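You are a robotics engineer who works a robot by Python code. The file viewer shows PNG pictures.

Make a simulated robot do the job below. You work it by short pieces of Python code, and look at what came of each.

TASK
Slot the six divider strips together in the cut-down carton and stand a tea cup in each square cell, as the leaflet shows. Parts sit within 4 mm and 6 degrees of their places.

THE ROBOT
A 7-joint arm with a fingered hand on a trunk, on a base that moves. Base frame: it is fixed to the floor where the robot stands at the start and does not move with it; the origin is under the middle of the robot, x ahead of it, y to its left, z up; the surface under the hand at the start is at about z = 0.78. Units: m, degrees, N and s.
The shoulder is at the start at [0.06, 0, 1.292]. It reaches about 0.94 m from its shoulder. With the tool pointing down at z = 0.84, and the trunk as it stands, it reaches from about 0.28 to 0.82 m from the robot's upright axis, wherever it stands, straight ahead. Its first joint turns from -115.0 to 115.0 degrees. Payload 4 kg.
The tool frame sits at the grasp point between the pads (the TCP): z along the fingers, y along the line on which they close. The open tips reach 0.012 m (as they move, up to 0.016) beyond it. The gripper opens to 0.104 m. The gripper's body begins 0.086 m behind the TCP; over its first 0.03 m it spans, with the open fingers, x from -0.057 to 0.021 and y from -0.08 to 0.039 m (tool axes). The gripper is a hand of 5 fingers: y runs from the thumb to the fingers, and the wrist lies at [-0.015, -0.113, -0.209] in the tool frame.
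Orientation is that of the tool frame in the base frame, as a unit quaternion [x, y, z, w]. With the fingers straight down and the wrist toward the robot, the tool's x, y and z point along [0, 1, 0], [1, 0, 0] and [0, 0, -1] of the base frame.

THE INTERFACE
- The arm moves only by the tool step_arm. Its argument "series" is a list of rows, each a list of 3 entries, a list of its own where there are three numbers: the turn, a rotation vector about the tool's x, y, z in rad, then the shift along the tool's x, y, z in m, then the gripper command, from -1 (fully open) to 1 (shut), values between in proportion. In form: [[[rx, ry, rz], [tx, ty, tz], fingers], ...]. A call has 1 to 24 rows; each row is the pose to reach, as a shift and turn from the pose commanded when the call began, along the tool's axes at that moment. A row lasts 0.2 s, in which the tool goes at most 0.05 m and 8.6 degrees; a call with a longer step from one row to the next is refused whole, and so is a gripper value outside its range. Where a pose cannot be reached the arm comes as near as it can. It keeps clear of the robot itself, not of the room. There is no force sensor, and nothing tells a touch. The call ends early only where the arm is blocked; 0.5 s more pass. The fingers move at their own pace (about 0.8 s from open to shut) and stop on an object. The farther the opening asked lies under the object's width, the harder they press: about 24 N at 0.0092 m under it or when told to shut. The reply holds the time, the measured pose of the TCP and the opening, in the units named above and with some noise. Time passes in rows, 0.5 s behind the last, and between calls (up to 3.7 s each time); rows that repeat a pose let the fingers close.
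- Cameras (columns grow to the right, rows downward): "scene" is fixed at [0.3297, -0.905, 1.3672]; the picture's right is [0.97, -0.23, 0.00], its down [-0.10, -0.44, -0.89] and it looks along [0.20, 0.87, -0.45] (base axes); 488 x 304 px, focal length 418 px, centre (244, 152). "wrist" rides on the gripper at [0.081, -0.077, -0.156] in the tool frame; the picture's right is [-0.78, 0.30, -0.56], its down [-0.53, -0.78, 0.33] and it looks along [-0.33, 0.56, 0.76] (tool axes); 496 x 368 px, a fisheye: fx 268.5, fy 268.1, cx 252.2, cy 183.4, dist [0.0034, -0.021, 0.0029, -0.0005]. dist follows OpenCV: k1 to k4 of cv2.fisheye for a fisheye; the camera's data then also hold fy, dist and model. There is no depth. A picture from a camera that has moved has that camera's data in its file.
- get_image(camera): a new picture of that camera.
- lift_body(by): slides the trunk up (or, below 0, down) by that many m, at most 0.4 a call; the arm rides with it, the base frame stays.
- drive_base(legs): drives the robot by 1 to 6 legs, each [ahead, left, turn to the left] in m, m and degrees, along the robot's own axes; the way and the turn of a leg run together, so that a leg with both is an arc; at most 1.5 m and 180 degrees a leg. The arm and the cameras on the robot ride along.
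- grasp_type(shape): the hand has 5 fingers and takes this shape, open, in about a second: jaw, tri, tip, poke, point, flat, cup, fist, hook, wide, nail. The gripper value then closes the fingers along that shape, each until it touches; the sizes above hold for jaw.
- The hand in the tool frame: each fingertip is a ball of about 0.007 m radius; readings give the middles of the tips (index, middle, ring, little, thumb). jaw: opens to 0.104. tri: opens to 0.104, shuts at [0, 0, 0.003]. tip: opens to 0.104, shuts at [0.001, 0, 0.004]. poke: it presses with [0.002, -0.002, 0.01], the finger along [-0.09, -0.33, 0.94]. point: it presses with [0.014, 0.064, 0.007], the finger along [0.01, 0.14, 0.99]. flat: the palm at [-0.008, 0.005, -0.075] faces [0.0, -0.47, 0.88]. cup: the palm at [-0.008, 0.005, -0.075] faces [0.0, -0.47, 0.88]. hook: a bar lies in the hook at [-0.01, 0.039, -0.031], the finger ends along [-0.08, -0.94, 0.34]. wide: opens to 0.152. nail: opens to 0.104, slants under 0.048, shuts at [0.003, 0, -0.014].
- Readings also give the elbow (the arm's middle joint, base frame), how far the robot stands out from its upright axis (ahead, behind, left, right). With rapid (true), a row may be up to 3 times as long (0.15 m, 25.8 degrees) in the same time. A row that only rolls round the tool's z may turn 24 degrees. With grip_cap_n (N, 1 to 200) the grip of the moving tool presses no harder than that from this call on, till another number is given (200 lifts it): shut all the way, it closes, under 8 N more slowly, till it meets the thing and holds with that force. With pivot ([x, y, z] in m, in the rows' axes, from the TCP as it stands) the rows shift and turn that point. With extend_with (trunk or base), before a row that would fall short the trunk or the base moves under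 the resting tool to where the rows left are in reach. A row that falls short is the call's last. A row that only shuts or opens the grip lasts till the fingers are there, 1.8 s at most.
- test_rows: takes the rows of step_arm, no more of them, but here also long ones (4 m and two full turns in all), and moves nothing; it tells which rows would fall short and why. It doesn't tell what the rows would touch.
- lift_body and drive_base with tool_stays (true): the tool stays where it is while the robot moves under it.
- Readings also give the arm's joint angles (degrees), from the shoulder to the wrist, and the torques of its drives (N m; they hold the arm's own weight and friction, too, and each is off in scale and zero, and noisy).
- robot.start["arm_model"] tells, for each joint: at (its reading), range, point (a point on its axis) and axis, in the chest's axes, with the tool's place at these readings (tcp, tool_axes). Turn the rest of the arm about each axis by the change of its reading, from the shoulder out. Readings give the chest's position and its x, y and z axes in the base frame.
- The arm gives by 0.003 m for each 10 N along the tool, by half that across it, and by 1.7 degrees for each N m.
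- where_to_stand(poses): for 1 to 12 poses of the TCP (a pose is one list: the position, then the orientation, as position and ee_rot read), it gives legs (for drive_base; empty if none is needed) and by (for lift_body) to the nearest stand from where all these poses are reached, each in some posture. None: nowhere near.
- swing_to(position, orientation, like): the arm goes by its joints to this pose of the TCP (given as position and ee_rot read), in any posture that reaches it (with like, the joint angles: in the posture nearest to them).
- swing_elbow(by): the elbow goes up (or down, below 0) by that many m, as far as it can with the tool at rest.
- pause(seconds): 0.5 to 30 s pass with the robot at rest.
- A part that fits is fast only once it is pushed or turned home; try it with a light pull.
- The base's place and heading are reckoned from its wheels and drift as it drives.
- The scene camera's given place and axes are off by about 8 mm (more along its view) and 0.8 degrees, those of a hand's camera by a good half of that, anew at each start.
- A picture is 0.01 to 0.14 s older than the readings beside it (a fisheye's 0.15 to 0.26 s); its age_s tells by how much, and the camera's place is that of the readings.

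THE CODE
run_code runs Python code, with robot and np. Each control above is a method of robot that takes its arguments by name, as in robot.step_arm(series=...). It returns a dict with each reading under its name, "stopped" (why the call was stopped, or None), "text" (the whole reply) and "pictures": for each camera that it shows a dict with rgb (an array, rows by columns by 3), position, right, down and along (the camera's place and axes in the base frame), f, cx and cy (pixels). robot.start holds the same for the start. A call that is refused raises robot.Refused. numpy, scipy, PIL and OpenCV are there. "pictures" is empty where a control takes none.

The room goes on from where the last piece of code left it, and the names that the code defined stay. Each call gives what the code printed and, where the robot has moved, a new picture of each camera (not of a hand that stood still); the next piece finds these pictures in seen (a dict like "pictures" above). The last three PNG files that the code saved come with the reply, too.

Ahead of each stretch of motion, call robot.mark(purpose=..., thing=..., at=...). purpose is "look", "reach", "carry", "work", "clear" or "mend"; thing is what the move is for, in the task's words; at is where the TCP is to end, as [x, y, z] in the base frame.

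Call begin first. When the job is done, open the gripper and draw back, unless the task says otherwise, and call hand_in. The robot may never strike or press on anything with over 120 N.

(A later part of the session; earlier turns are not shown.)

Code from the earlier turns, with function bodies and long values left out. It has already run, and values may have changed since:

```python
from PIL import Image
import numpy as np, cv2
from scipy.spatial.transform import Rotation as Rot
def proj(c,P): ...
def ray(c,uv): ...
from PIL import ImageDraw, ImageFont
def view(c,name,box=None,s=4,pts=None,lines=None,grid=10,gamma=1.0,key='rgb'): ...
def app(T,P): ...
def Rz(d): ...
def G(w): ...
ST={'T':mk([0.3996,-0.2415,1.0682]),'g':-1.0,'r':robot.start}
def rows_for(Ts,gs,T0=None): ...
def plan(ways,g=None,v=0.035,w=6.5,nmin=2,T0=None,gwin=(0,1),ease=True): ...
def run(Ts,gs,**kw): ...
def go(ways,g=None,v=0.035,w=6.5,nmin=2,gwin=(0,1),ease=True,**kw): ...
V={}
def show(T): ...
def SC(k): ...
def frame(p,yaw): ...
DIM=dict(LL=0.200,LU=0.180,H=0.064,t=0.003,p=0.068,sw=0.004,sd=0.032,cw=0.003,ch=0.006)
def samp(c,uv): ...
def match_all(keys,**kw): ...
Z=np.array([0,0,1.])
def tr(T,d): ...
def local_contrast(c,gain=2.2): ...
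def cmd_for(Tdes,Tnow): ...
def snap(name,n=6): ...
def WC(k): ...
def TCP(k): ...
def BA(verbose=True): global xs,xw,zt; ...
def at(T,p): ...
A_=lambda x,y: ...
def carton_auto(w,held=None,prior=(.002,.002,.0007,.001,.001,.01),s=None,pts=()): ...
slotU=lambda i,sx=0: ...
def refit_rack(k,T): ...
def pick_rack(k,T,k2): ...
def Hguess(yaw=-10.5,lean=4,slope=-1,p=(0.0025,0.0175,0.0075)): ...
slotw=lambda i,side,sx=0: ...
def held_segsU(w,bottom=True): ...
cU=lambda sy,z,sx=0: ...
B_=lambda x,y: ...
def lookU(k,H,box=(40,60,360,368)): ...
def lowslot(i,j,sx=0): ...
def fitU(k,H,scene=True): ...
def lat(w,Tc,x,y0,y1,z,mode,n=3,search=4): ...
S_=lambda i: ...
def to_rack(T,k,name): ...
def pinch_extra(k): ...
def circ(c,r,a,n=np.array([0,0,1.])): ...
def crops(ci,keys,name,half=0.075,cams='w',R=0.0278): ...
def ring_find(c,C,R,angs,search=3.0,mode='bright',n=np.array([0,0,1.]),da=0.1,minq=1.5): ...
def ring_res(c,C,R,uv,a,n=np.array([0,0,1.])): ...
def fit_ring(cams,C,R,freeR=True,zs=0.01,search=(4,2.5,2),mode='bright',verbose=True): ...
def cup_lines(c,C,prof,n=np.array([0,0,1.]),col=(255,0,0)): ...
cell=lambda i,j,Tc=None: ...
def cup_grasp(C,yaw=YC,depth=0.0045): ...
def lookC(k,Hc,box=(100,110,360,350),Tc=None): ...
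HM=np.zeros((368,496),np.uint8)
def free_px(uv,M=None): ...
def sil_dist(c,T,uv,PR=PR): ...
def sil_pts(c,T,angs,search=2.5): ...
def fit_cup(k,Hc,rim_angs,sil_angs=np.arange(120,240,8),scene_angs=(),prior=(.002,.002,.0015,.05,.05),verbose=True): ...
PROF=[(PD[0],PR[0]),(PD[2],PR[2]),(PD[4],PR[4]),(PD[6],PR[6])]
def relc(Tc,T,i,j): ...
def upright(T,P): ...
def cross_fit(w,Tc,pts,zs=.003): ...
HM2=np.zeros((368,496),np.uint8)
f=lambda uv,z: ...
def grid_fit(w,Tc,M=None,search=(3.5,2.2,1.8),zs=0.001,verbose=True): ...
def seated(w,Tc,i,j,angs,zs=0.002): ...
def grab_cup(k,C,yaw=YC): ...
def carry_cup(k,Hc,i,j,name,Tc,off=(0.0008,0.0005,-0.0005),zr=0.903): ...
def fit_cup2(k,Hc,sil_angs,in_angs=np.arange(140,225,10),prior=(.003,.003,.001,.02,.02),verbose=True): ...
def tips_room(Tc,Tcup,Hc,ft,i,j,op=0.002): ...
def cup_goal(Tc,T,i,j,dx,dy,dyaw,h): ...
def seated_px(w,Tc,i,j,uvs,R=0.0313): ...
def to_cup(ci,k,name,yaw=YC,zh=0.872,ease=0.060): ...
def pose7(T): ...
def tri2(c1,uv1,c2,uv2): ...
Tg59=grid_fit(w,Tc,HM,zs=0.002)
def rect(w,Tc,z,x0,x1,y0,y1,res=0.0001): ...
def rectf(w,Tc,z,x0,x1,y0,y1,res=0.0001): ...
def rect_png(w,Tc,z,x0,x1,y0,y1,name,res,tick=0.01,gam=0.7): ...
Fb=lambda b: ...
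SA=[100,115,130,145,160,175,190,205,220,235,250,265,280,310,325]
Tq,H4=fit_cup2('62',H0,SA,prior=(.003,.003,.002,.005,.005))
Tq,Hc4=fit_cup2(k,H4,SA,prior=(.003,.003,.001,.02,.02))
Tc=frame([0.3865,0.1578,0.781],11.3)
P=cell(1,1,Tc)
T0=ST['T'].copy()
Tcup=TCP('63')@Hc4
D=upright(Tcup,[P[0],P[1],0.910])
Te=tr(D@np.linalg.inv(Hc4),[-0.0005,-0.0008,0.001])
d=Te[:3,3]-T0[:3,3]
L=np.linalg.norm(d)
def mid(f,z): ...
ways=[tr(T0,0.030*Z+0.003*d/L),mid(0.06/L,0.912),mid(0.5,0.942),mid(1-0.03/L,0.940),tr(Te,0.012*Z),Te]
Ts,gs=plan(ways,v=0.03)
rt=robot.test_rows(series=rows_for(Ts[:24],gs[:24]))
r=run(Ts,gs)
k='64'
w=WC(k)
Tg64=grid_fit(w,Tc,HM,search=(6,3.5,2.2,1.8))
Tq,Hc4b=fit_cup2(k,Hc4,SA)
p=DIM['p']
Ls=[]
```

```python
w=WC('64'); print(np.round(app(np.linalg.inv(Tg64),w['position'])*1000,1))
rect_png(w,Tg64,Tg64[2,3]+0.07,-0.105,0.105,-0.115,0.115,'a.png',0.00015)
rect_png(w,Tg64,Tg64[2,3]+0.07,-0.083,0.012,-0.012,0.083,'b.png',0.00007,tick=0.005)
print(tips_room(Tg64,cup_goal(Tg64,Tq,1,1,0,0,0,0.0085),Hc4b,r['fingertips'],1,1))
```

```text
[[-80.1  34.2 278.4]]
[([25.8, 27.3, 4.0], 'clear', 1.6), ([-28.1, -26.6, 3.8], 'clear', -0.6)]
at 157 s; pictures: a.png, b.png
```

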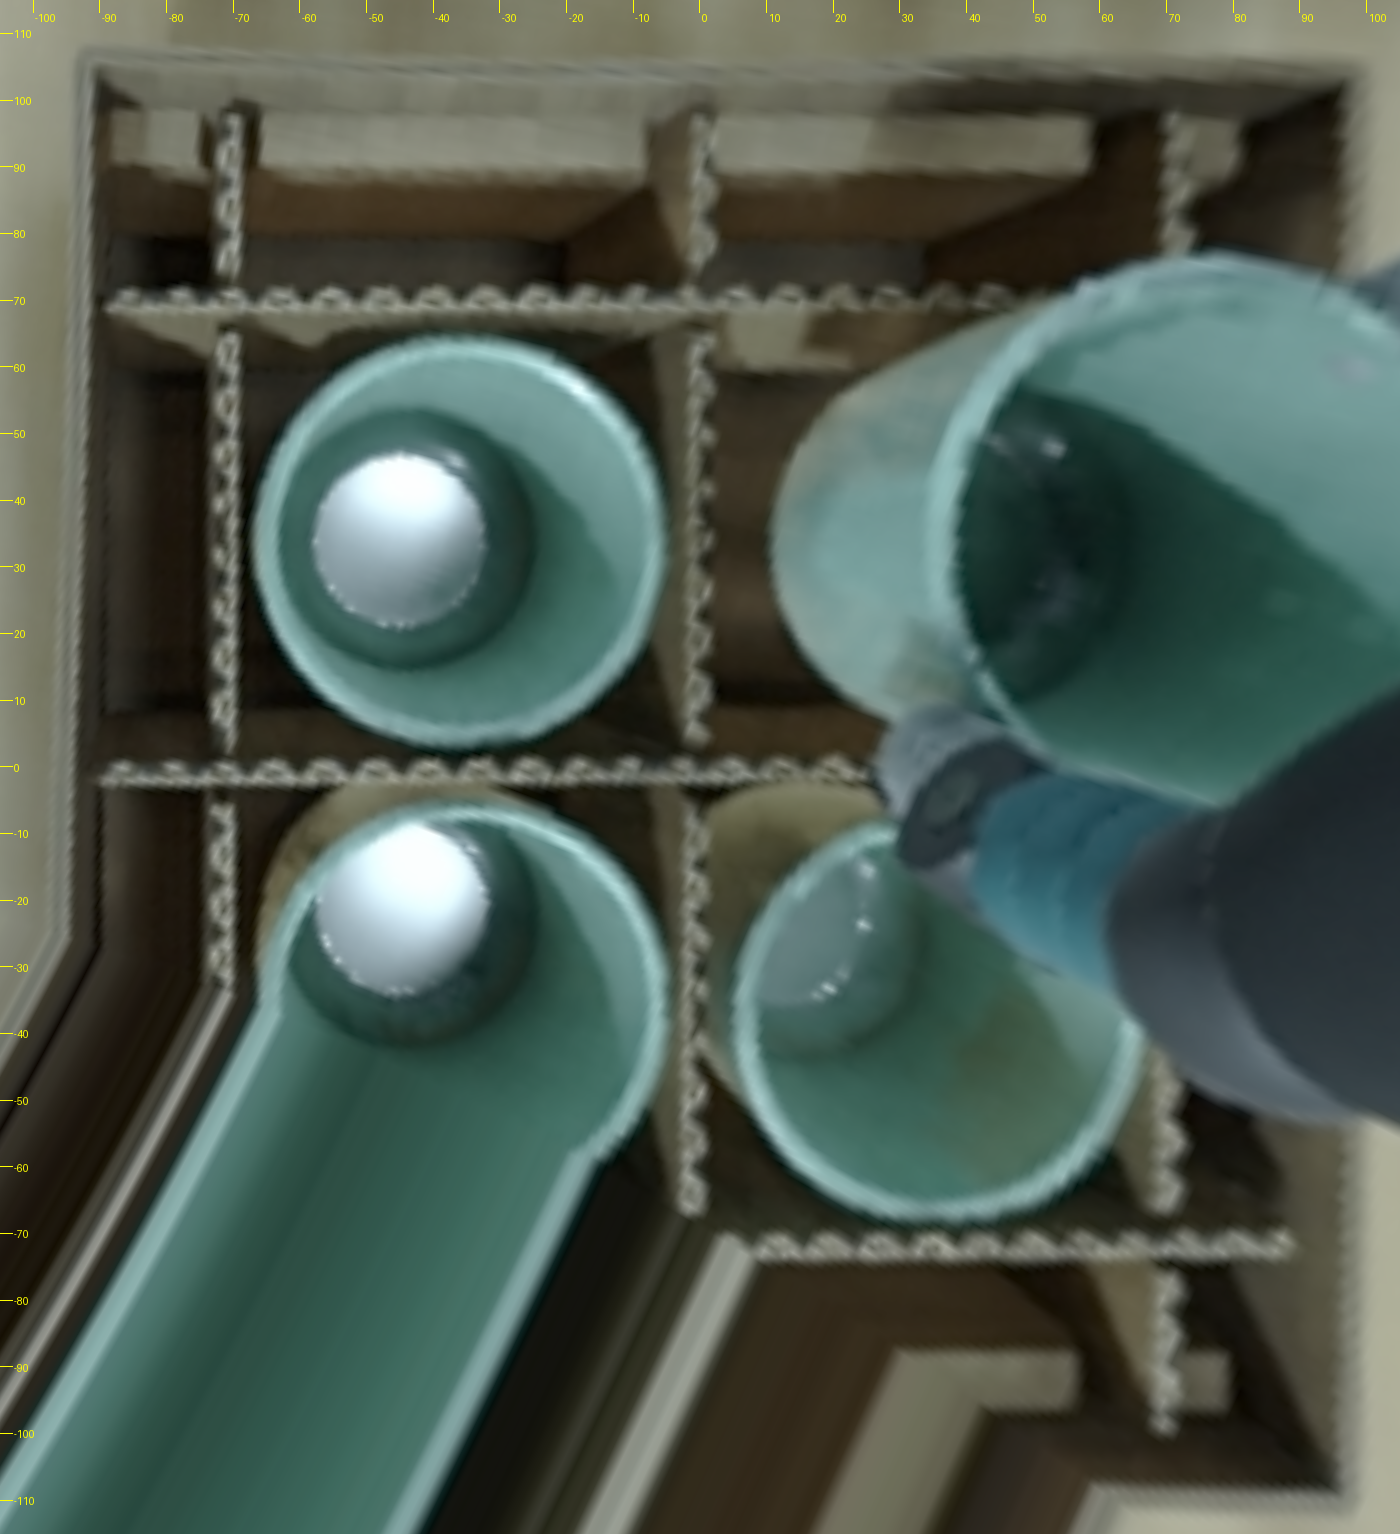

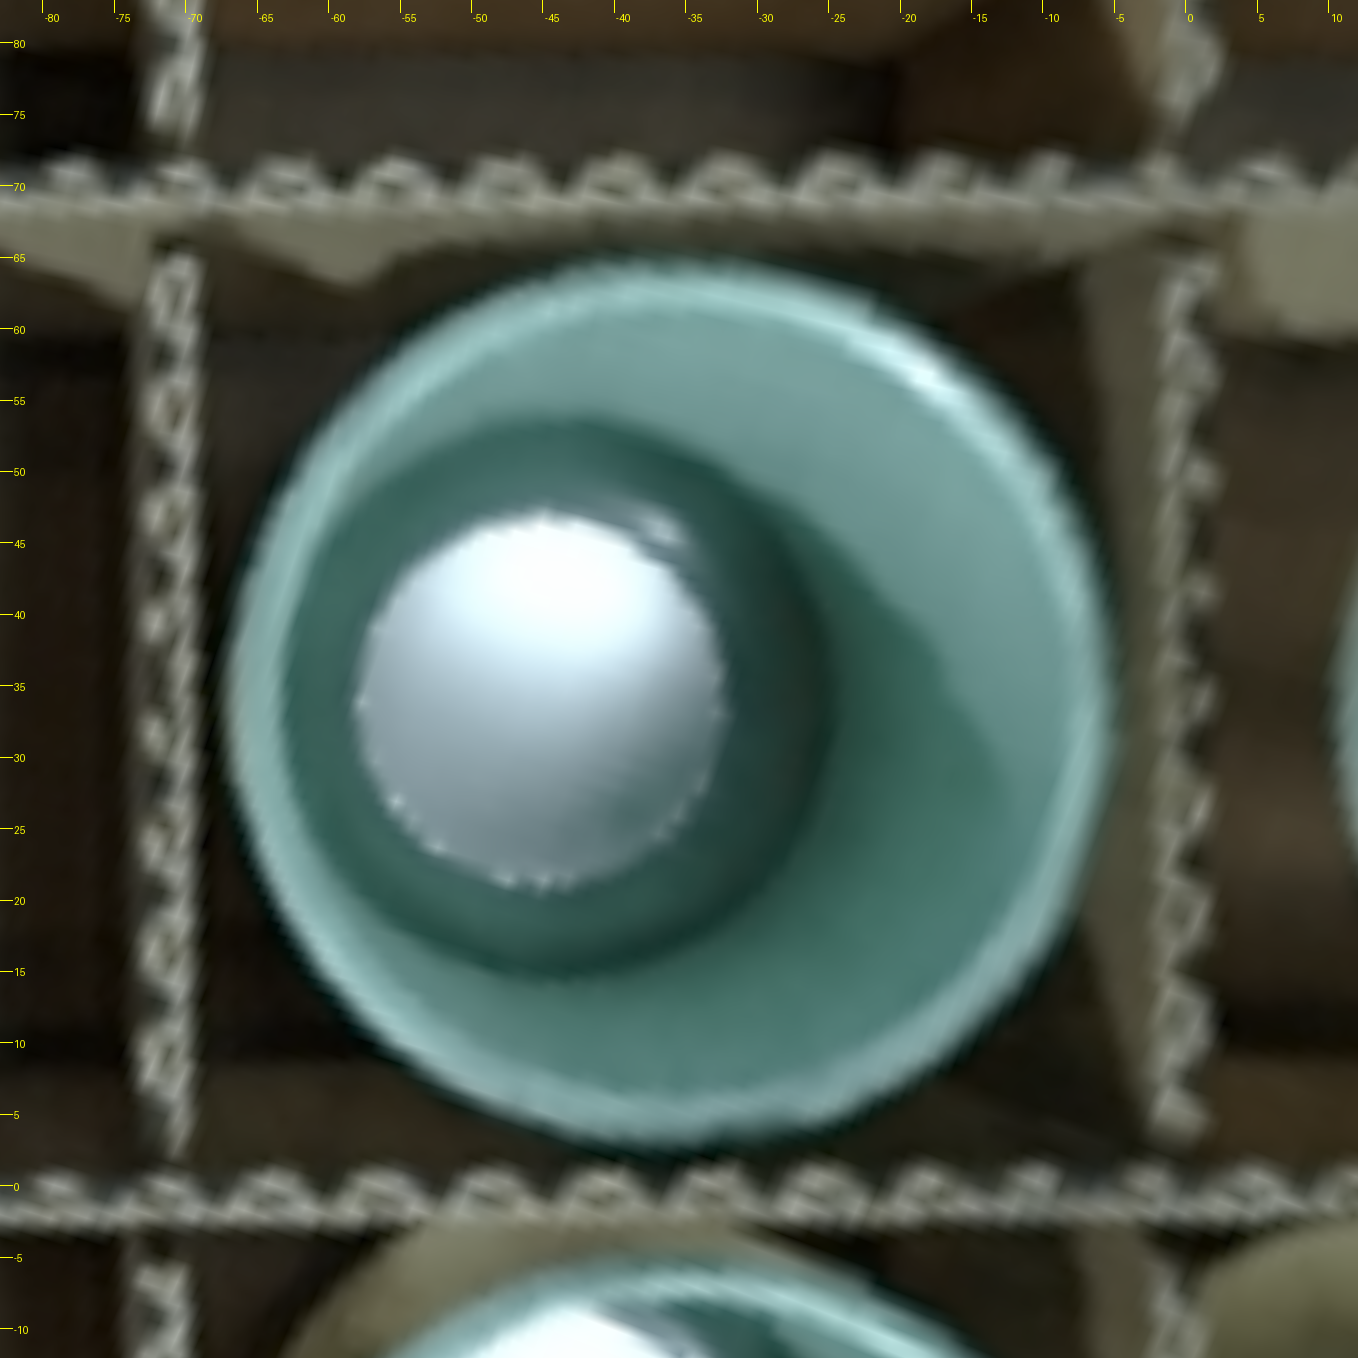

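```python
D=cup_goal(Tg64,Tq,1,1,0.0003,-0.0003,1.0,0.0080)
T2=cmd_for(D,Tq); print(show(T2)); print(tips_room(Tg64,D,Hc4b,r['fingertips'],1,1))
r=go([tr(T2,0.026*Z),T2],v=0.009,w=2); print(r['fingertips'])
k='65'; w,s=snap(k); w=WC(k); print(show(TCP(k)),'|',show(ST['T']))
Tg65=grid_fit(w,Tg64,HM2,zs=0.002)
Tq5=TCP(k)@Hc4b; relc(Tg65,Tq5,1,1); print(tips_room(Tg65,Tq5,Hc4b,r['fingertips'],1,1))
Ls=[]
for i in(-1,0,1):
    for A,B in[([i*p,-.1],[i*p,.1]),([-.0915,i*p],[.0915,i*p])]:
        Q=app(Tg65,[[*(np.array(A)+(np.array(B)-A)*t),0.07] for t in np.linspace(0,1,15)]); Ls.append((proj(w,Q),(0,255,0)))
view(local_contrast(w,1.8),'a.png',(140,140,330,340),7.5,lines=Ls+cup_lines(w,Tq5[:3,3],PROF,Tq5[:3,2])[:1])
```

```text
[0.415  0.2018 0.8616] yaw,pitch,roll [57.53 -1.01  0.14]
[([25.6, 27.5, 3.5], 'clear', 1.3), ([-27.3, -27.3, 3.3], 'clear', -0.2)]
t 158.9 pos [0.4122, 0.2025, 0.8594] err(base mm) [-2.8  0.7 -2.2] rot err(tool deg) [-0.17  0.33 -0.42] gap 0.0544 stopped None
   q [51.3, 85.2, 39.0, 115.4, 10.3, -9.5, -112.1] tau [-1.0, -14.23, 6.07, 2.63, 0.13, 0.22, 0.01] elbow [0.2858, -0.1286, 1.325] chest z 1.2946
[[-0.0003, 0.0354, 0.0038], [-0.0091, -0.0027, -0.0582], [-0.0249, -0.004, -0.0658], [-0.0371, -0.0047, -0.0717], [0.0005, -0.0353, 0.0029]]
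[0.4149 0.2023 0.8596] yaw,pitch,roll [57.57 -1.28  0.48] | [0.415  0.2018 0.8616] yaw,pitch,roll [57.53 -1.01  0.14]
grid [0.3872 0.1589 0.7818] yaw, lean(about y), slope(about x) [11.34  0.    0.  ]
    L-1 [(43, -1.2), (57, -0.9), (84, -0.0)]
    L0 [(-28, -0.2), (-14, 0.0), (14, 0.7), (28, 0.2), (43, 0.8), (57, 0.9)]
    L1 [(-84, -0.5), (-57, -0.1)]
    U-1 [(57, 0.1), (84, 0.1)]
    U0 [(-84, -0.1), (-57, -0.1), (-43, 0.0), (-28, 0.1), (-14, 0.3)]
    U1 [(-84, -0.1), (-57, -0.2), (-43, -0.1), (-28, 0.0), (-14, 0.1), (14, -0.1)]
rim off the cell centre mm [1.  0.7] z 0.8611 | foot [1.  0.8] z 0.8006
[([26.3, 28.5, 4.8], 'clear', 1.2), ([-25.9, -24.9, 4.1], 'clear', 1.4)]
at 159 s; pictures: scene, wrist, a.png
```

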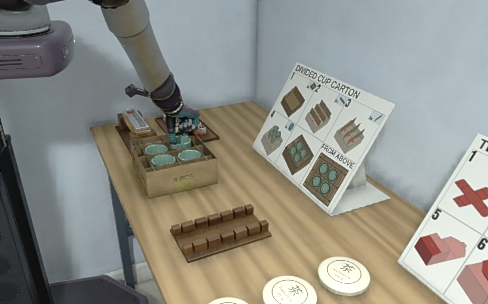

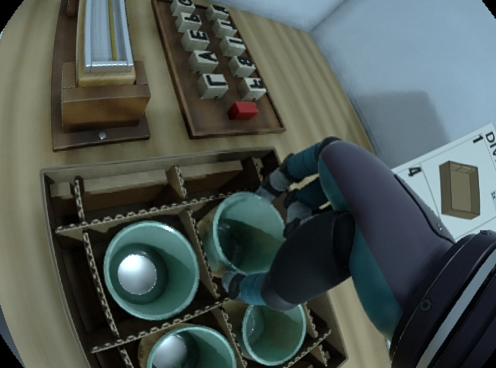

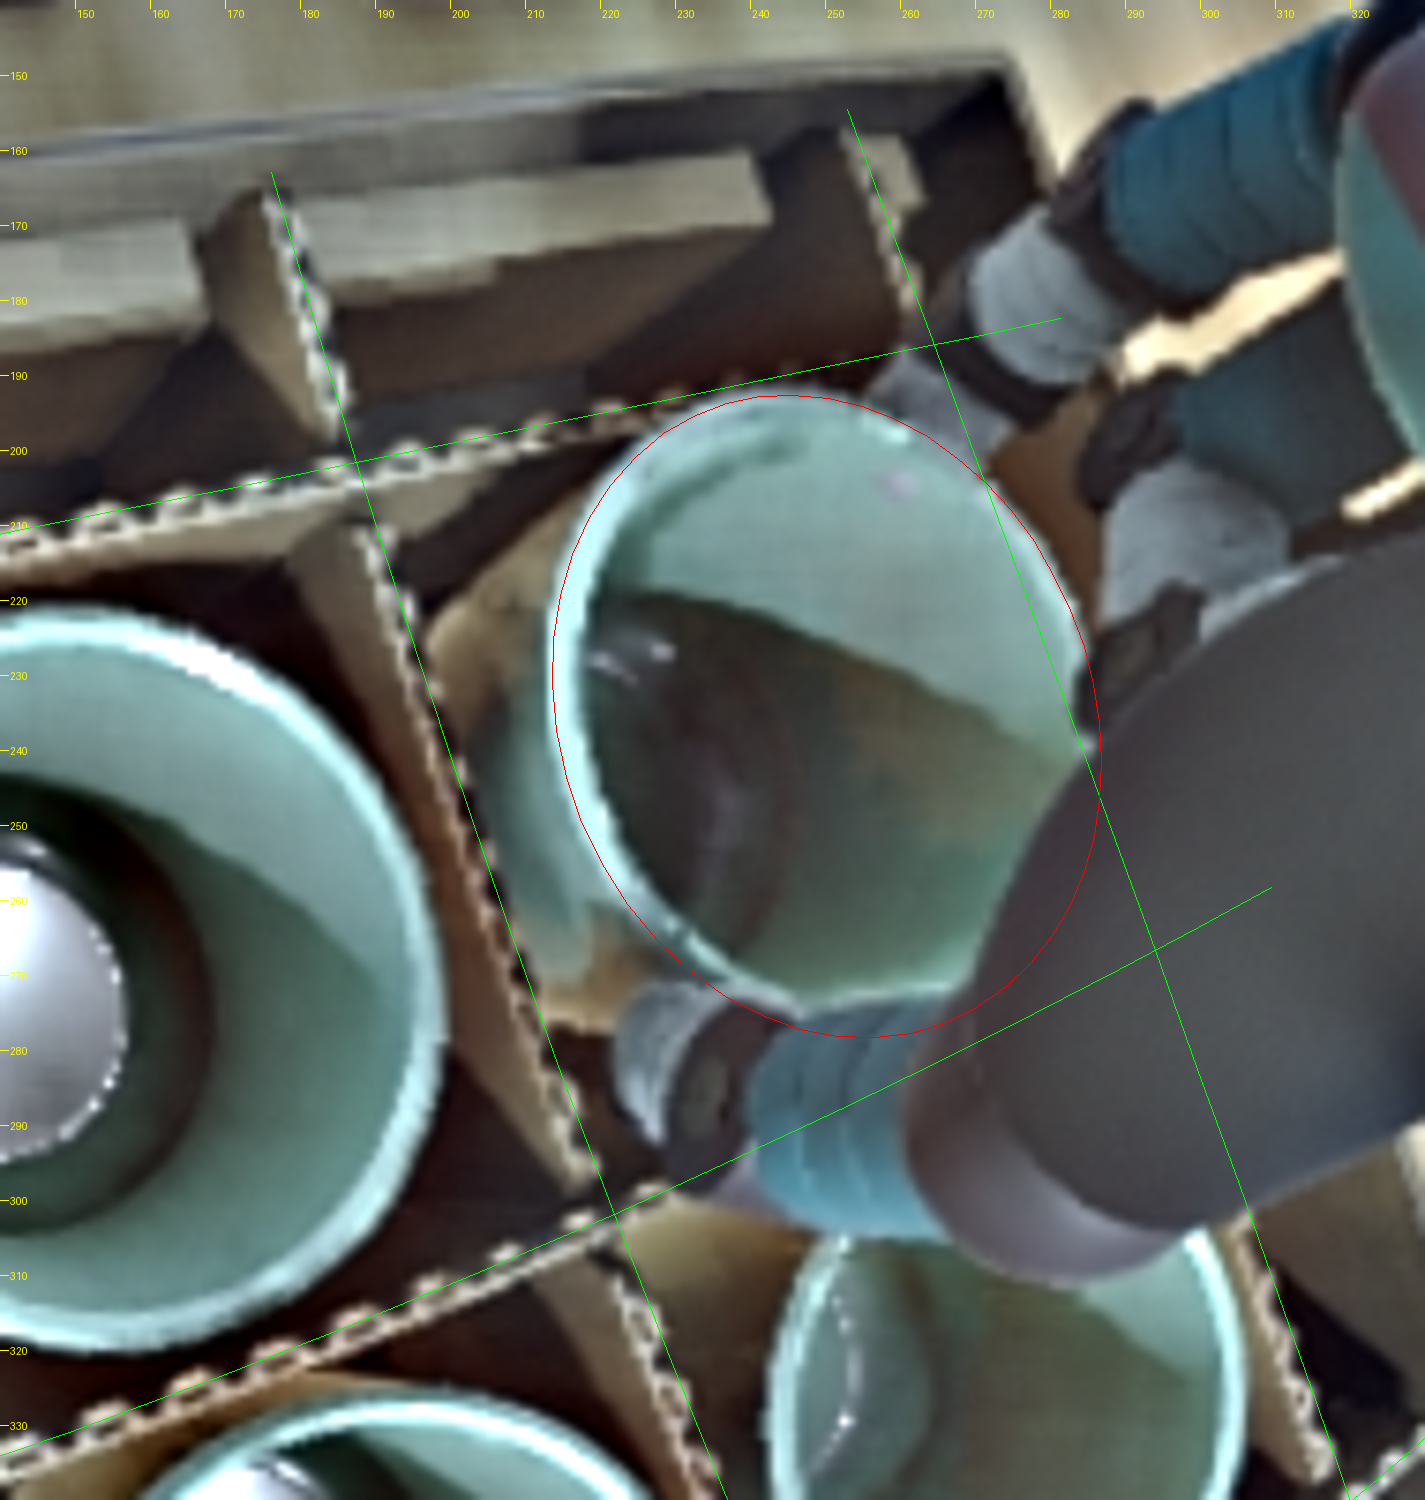

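```python
T3=tr(ST['T'],Tg65[:3,:3]@np.array([-0.0010,-0.0007,-0.0012]))
r=run([T3,T3],[1.0,1.0])
robot.mark(purpose='clear',thing='fourth tea cup',at=[float(T3[0,3]),float(T3[1,3]),0.92])
r=run([T3.copy()],[G(0.064)]); print(r['fingertips'])
k='66'; w,s=snap(k); w=WC(k); print(show(TCP(k)),'|',show(ST['T']))
Tg66=grid_fit(w,Tg65,HM2,zs=0.002)
view(local_contrast(w,1.8),'a.png',(140,140,330,340),7.5)
```

```text
t 159.5 pos [0.4102, 0.2027, 0.8572] err(base mm) [-3.9  1.8 -3.2] rot err(tool deg) [-0.17  0.33 -0.42] gap 0.0544 stopped None
   q [51.6, 85.6, 38.9, 115.3, 9.9, -9.6, -112.3] tau [-0.84, -14.14, 6.26, 2.43, 0.16, 0.44, -0.01] elbow [0.2812, -0.1306, 1.3188] chest z 1.2946
t 160.9 pos [0.4105, 0.2027, 0.8577] err(base mm) [-3.6  1.8 -2.7] rot err(tool deg) [-0.17  0.32 -0.17] gap 0.0626 stopped None
   q [51.6, 85.6, 38.9, 115.4, 9.9, -9.7, -112.2] tau [-1.16, -14.38, 5.59, 2.91, 0.27, 0.35, 0.05] elbow [0.2812, -0.1306, 1.3188] chest z 1.2947
[[-0.0002, 0.0371, 0.0046], [-0.0091, -0.0027, -0.0582], [-0.0249, -0.004, -0.0658], [-0.0371, -0.0047, -0.0717], [0.0011, -0.0379, 0.0032]]
[0.4138 0.2005 0.8567] yaw,pitch,roll [57.55 -1.39  0.37] | [0.4141 0.2009 0.8604] yaw,pitch,roll [57.53 -1.01  0.14]
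grid [0.3863 0.1575 0.7823] yaw, lean(about y), slope(about x) [11.52  0.    0.  ]
    L-1 [(14, -0.6), (28, -0.4), (43, -0.2), (57, 0.1), (84, 0.9)]
    L0 [(-43, -0.3), (-28, -0.3), (-14, -0.4), (14, 0.4), (28, -0.0), (43, 0.6), (57, 0.6), (84, 0.6)]
    L1 [(-84, -0.3), (-57, -0.1)]
    U-1 [(43, 0.3), (57, 0.5), (84, 0.2)]
    U0 [(-84, -0.6), (-57, -0.6), (-43, -0.5), (-28, -0.4), (-14, -0.3)]
    U1 [(-84, -0.1), (-57, -0.0), (-43, 0.1), (-28, 0.1), (-14, 0.0), (14, 0.3), (28, 0.3), (43, 0.2)]
at 161 s; pictures: scene, wrist, a.png
```

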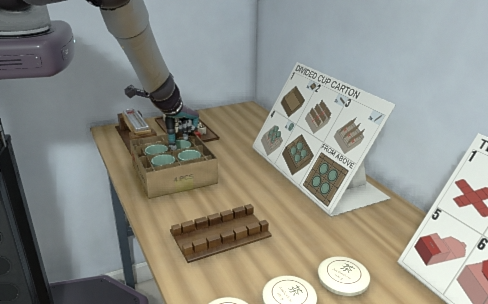

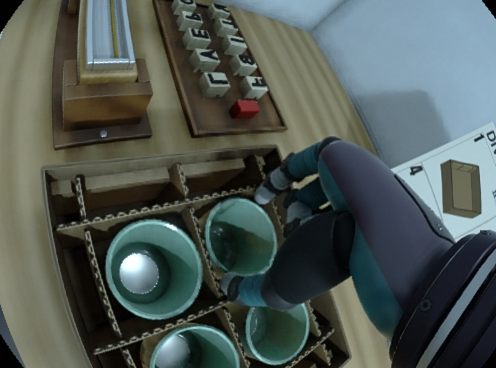

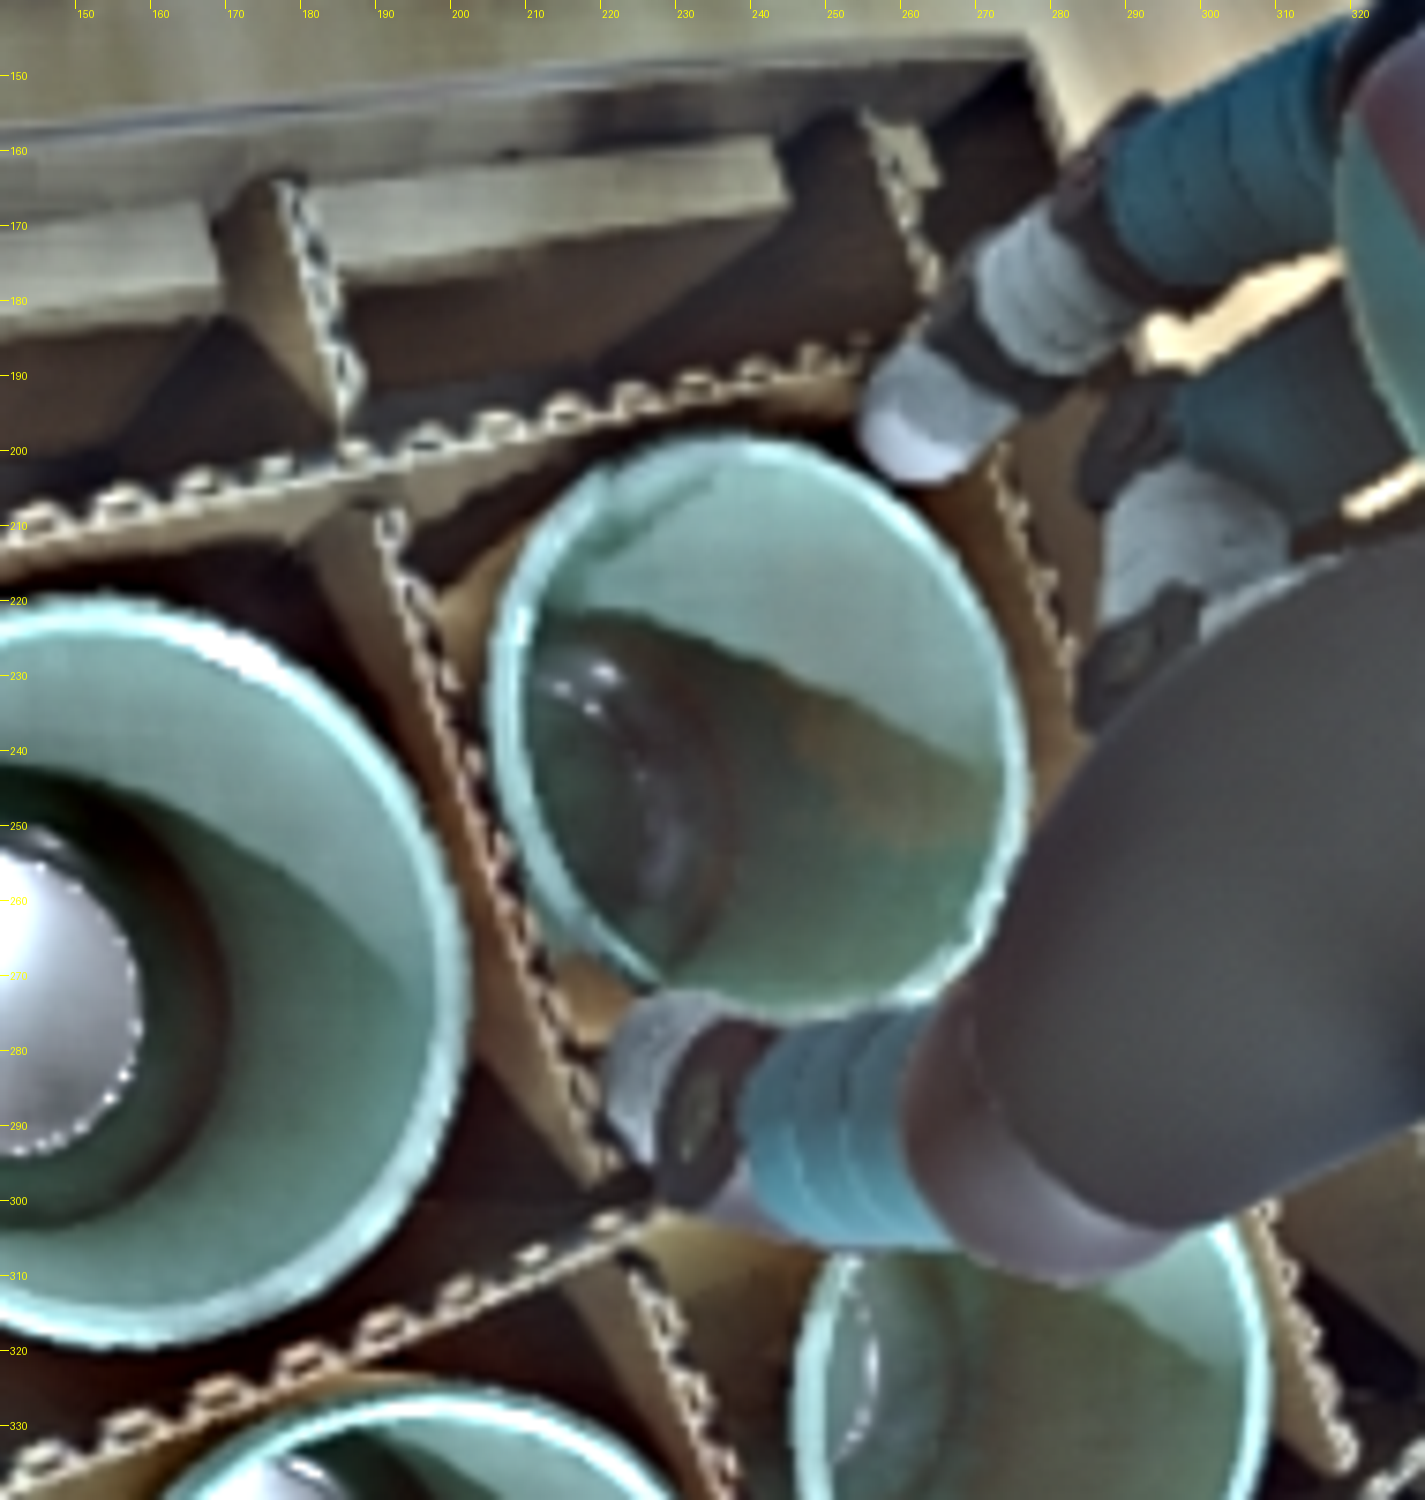

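```python
w=WC('66')
seated(w,Tg66,1,1,np.r_[np.arange(-30,200,10)],zs=0.002)
seated(w,Tg66,-1,1,np.arange(0,360,12),zs=0.002)
# edge based measure of cup 2 in view 59
w=WC('59')
def prof(w,Tc,z,axis,c,half,span):
    o=np.arange(-span,span,0.0001); t=np.linspace(-half,half,41)
    P=np.zeros((len(t),len(o),3)); P[...,axis]=c[axis]+o[None,:]; P[...,1-axis]=c[1-axis]+t[:,None]; P[...,2]=z
    uv=proj(w,app(Tc,P.reshape(-1,3))).reshape(len(t),len(o),2); return c[axis]+o,samp(w,uv).mean((0,2))
for mode in('outl','out'):
    C0=cell(1,-1,Tg59)+Tg59[:3,:3]@[0.002,-0.0027,0]; C0[2]=Tg59[2,3]+0.0646
    C,R_=fit_ring([(w,np.radians(np.arange(0,360,8)))],C0,0.0313,freeR=True,zs=0.0001,search=(2,1.5,1.2),mode=mode)
    print(mode,np.round(app(np.linalg.inv(Tg59),C)[0]*1000,2))
Hs=[]
im=Image.new('RGB',(1500,1400),'white'); d=ImageDraw.Draw(im)
for n,(nm,z,ax,c,half) in enumerate([('L0',.07,0,(0,-.036),.022),('L1',.07,0,(p,-.06),.006),('U0',.07,1,(.036,0),.022),('U-1',.07,1,(.012,-p),.008),('wall+x',.0765,0,(.094,-.036),.03),('wall-y',.0765,1,(.05,-.104),.025),('wall+y',.0765,1,(.04,.104),.03)]):
    o,I=prof(w,Tg59,z,ax,c,half,0.007); y0=n*200
    d.line([((a-o[0])/0.014*1500,y0+190-(b-I.min())/(np.ptp(I))*160) for a,b in zip(o,I)],fill='blue',width=2); d.text((5,y0+30),nm,fill='red')
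    for v in np.arange(np.ceil(o[0]*1000),o[-1]*1000):
        X=(v/1000-o[0])/0.014*1500; d.line([(X,y0+15),(X,y0+195)],fill=(200,200,200)); d.text((X+2,y0+5),str(int(v)),fill='black')
im.save('a.png')
```

```text
[0.4159 0.2001 0.8447 0.0299] sd [0.38 0.19 0.56 0.05] n 23 rms px [0.23]
(1, 1) rim off the cell centre, and under the strip tops, mm [ 1.9  0.3 -7.6]
[0.345  0.1833 0.8487 0.0299] sd [0.15 0.09 0.42 0.05] n 30 rms px [0.49]
(-1, 1) rim off the cell centre, and under the strip tops, mm [ 0.2 -2.1 -3.7]
[0.4327 0.1275 0.8465 0.0313] sd [0.09 0.08 0.1  0.07] n 45 rms px [0.47]
outl [ 37.55 -38.87  64.6 ]
[0.4327 0.1274 0.8465 0.0315] sd [0.07 0.07 0.1  0.05] n 45 rms px [0.29]
out [ 37.61 -38.96  64.6 ]
at 161 s; pictures: a.png
```

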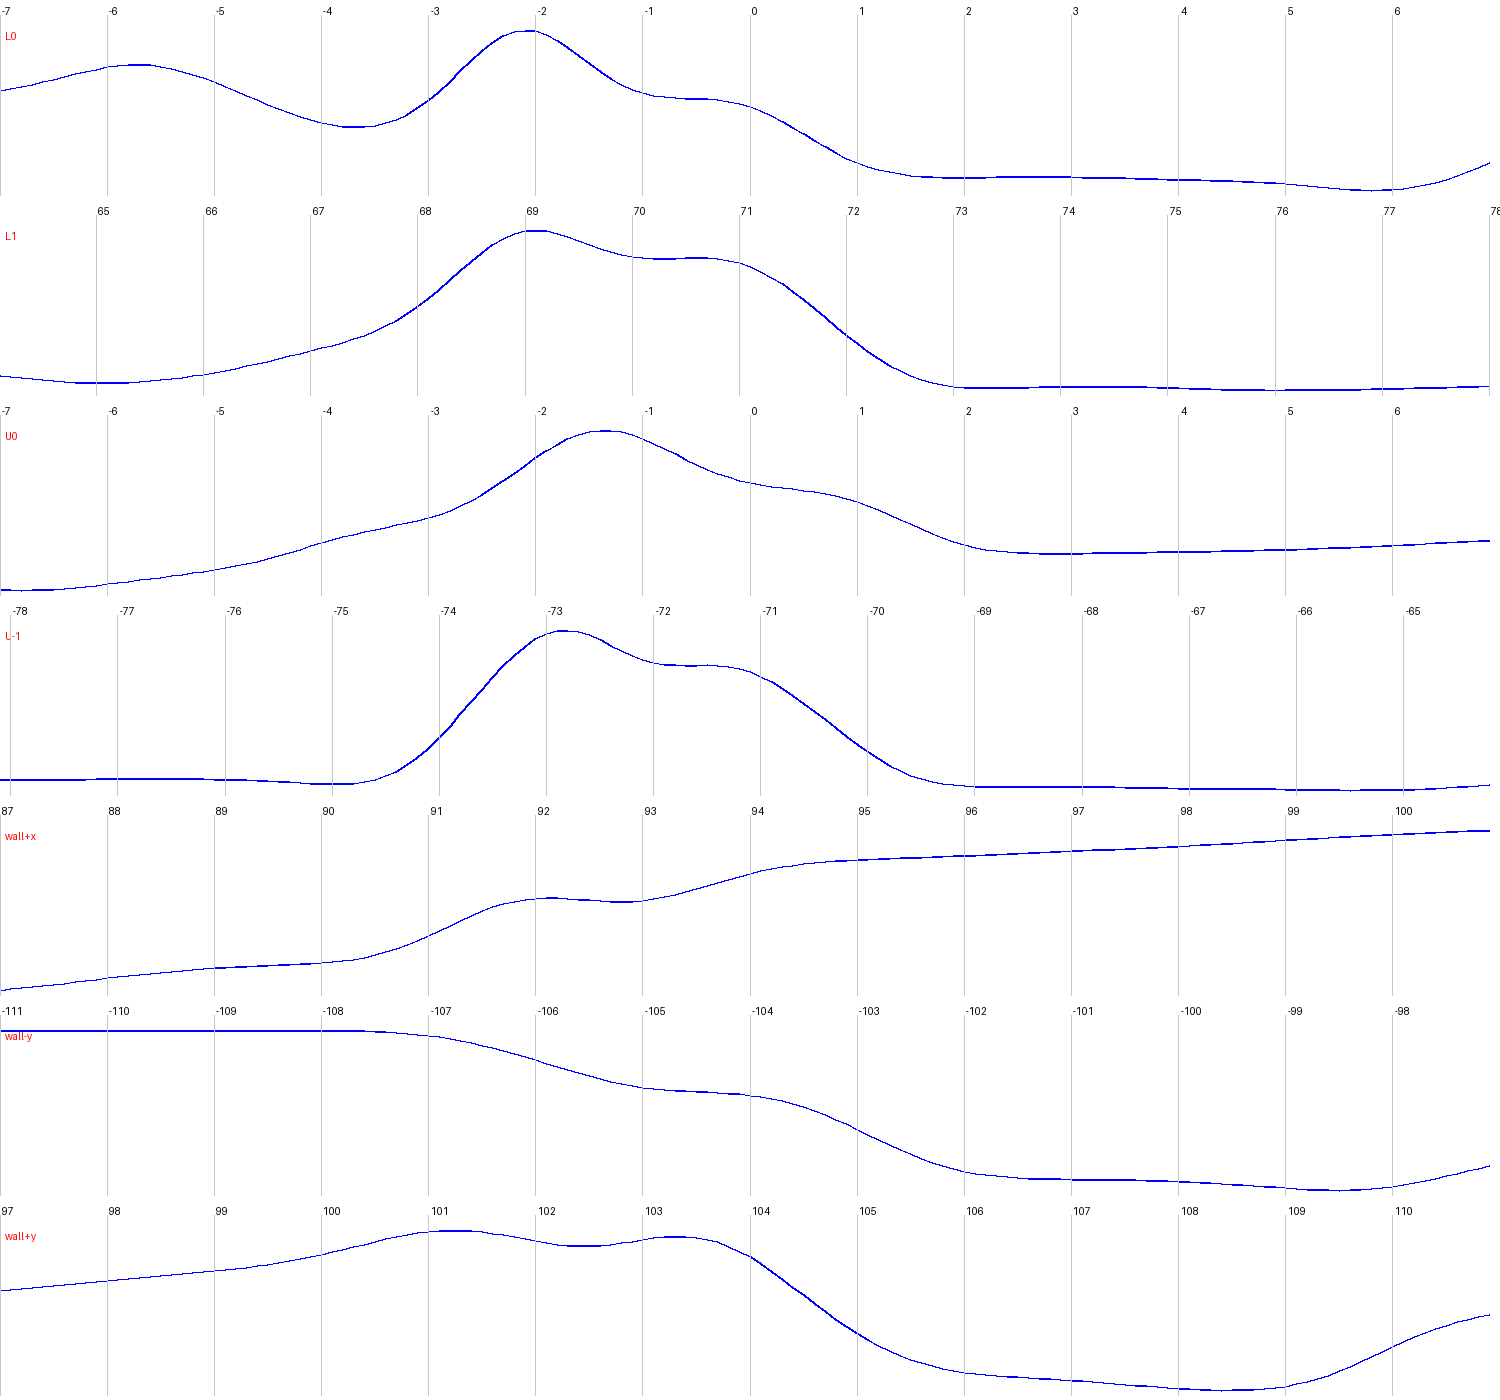

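```python
print(PROF)
k='61'; w=WC(k); Ti=np.linalg.inv(TCP(k))
def onx(uv,x):
    o=app(Ti,w['position'])[0]; d=Ti[:3,:3]@ray(w,uv); return o+d*(x-o[0])/d[0]
for nm,uv,x in [('idx tip',(265,185),0),('idx DIP',(275,176),0.001),('idx PIP',(288,164),0.003),('idx MCP',(329,151),0.006),('mid PIP',(295,194),-0.010),('mid DIP',(286,226),-0.009),('thumb tip',(222,300),0),('thumb IP',(236,300),0),('thumb MP',(272,296),-0.002)]:
    print(nm,np.round(onx(uv,x)*1000,1))
view(local_contrast(w,1.5),'a.png',(200,120,380,330),7)
s=SC('59'); view(local_contrast(s,1.5),'b.png',(185,60,265,150),15,pts=proj(s,app(TCP('59'),V['59']['r']['fingertips'])))
print(ST['r']['text'])
```

```text
[(np.float64(0.0), np.float64(0.03125556559186143)), (np.float64(0.043), np.float64(0.028312882439128117)), (np.float64(0.052), np.float64(0.025891662507243302)), (np.float64(0.0605), np.float64(0.016972781904592383))]
idx tip [ 0.  46.6  4.6]
idx DIP [ 1.  49.4 -8.5]
idx PIP [  3.   51.7 -25.5]
idx MCP [  6.   36.  -71.2]
mid PIP [-10.   32.5 -25.2]
mid DIP [ -9.    5.1 -26.1]
thumb tip [  0.  -50.3   7.5]
thumb IP [  0.  -49.7 -10.3]
thumb MP [ -2.  -46.2 -41.7]
clock: 160.9
position: [0.4105, 0.2027, 0.8577]
ee_rot: [0.278, 0.96, 0.011, -0.001]
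finger_gap: 0.0626
shape: tip
fingertips: [[-0.0002, 0.0371, 0.0046], [-0.0091, -0.0027, -0.0582], [-0.0249, -0.004, -0.0658], [-0.0371, -0.0047, -0.0717], [0.0011, -0.0379, 0.0032]]
joint angles: [51.6, 85.6, 38.9, 115.4, 9.9, -9.7, -112.2]
joint torques: [-1.16, -14.38, 5.59, 2.91, 0.27, 0.35, 0.05]
elbow: [0.2812, -0.1306, 1.3188]
joints allow a turn about the tool's z of: [50.0, -200.0]
trunk travel left (down, up): [-0.872, 0.118]
robot x, y, heading: [0.0085, 0.1465, -0.8]
stands out: [0.466, 0.276, 0.276, 0.358]
chest position: [0.0096, 0.1453, 1.2947]
chest axes: [[1.0, -0.0085, -0.0013], [0.0085, 1.0, 0.0002], [0.0013, -0.0002, 1.0]]
at 161 s; pictures: a.png, b.png
```

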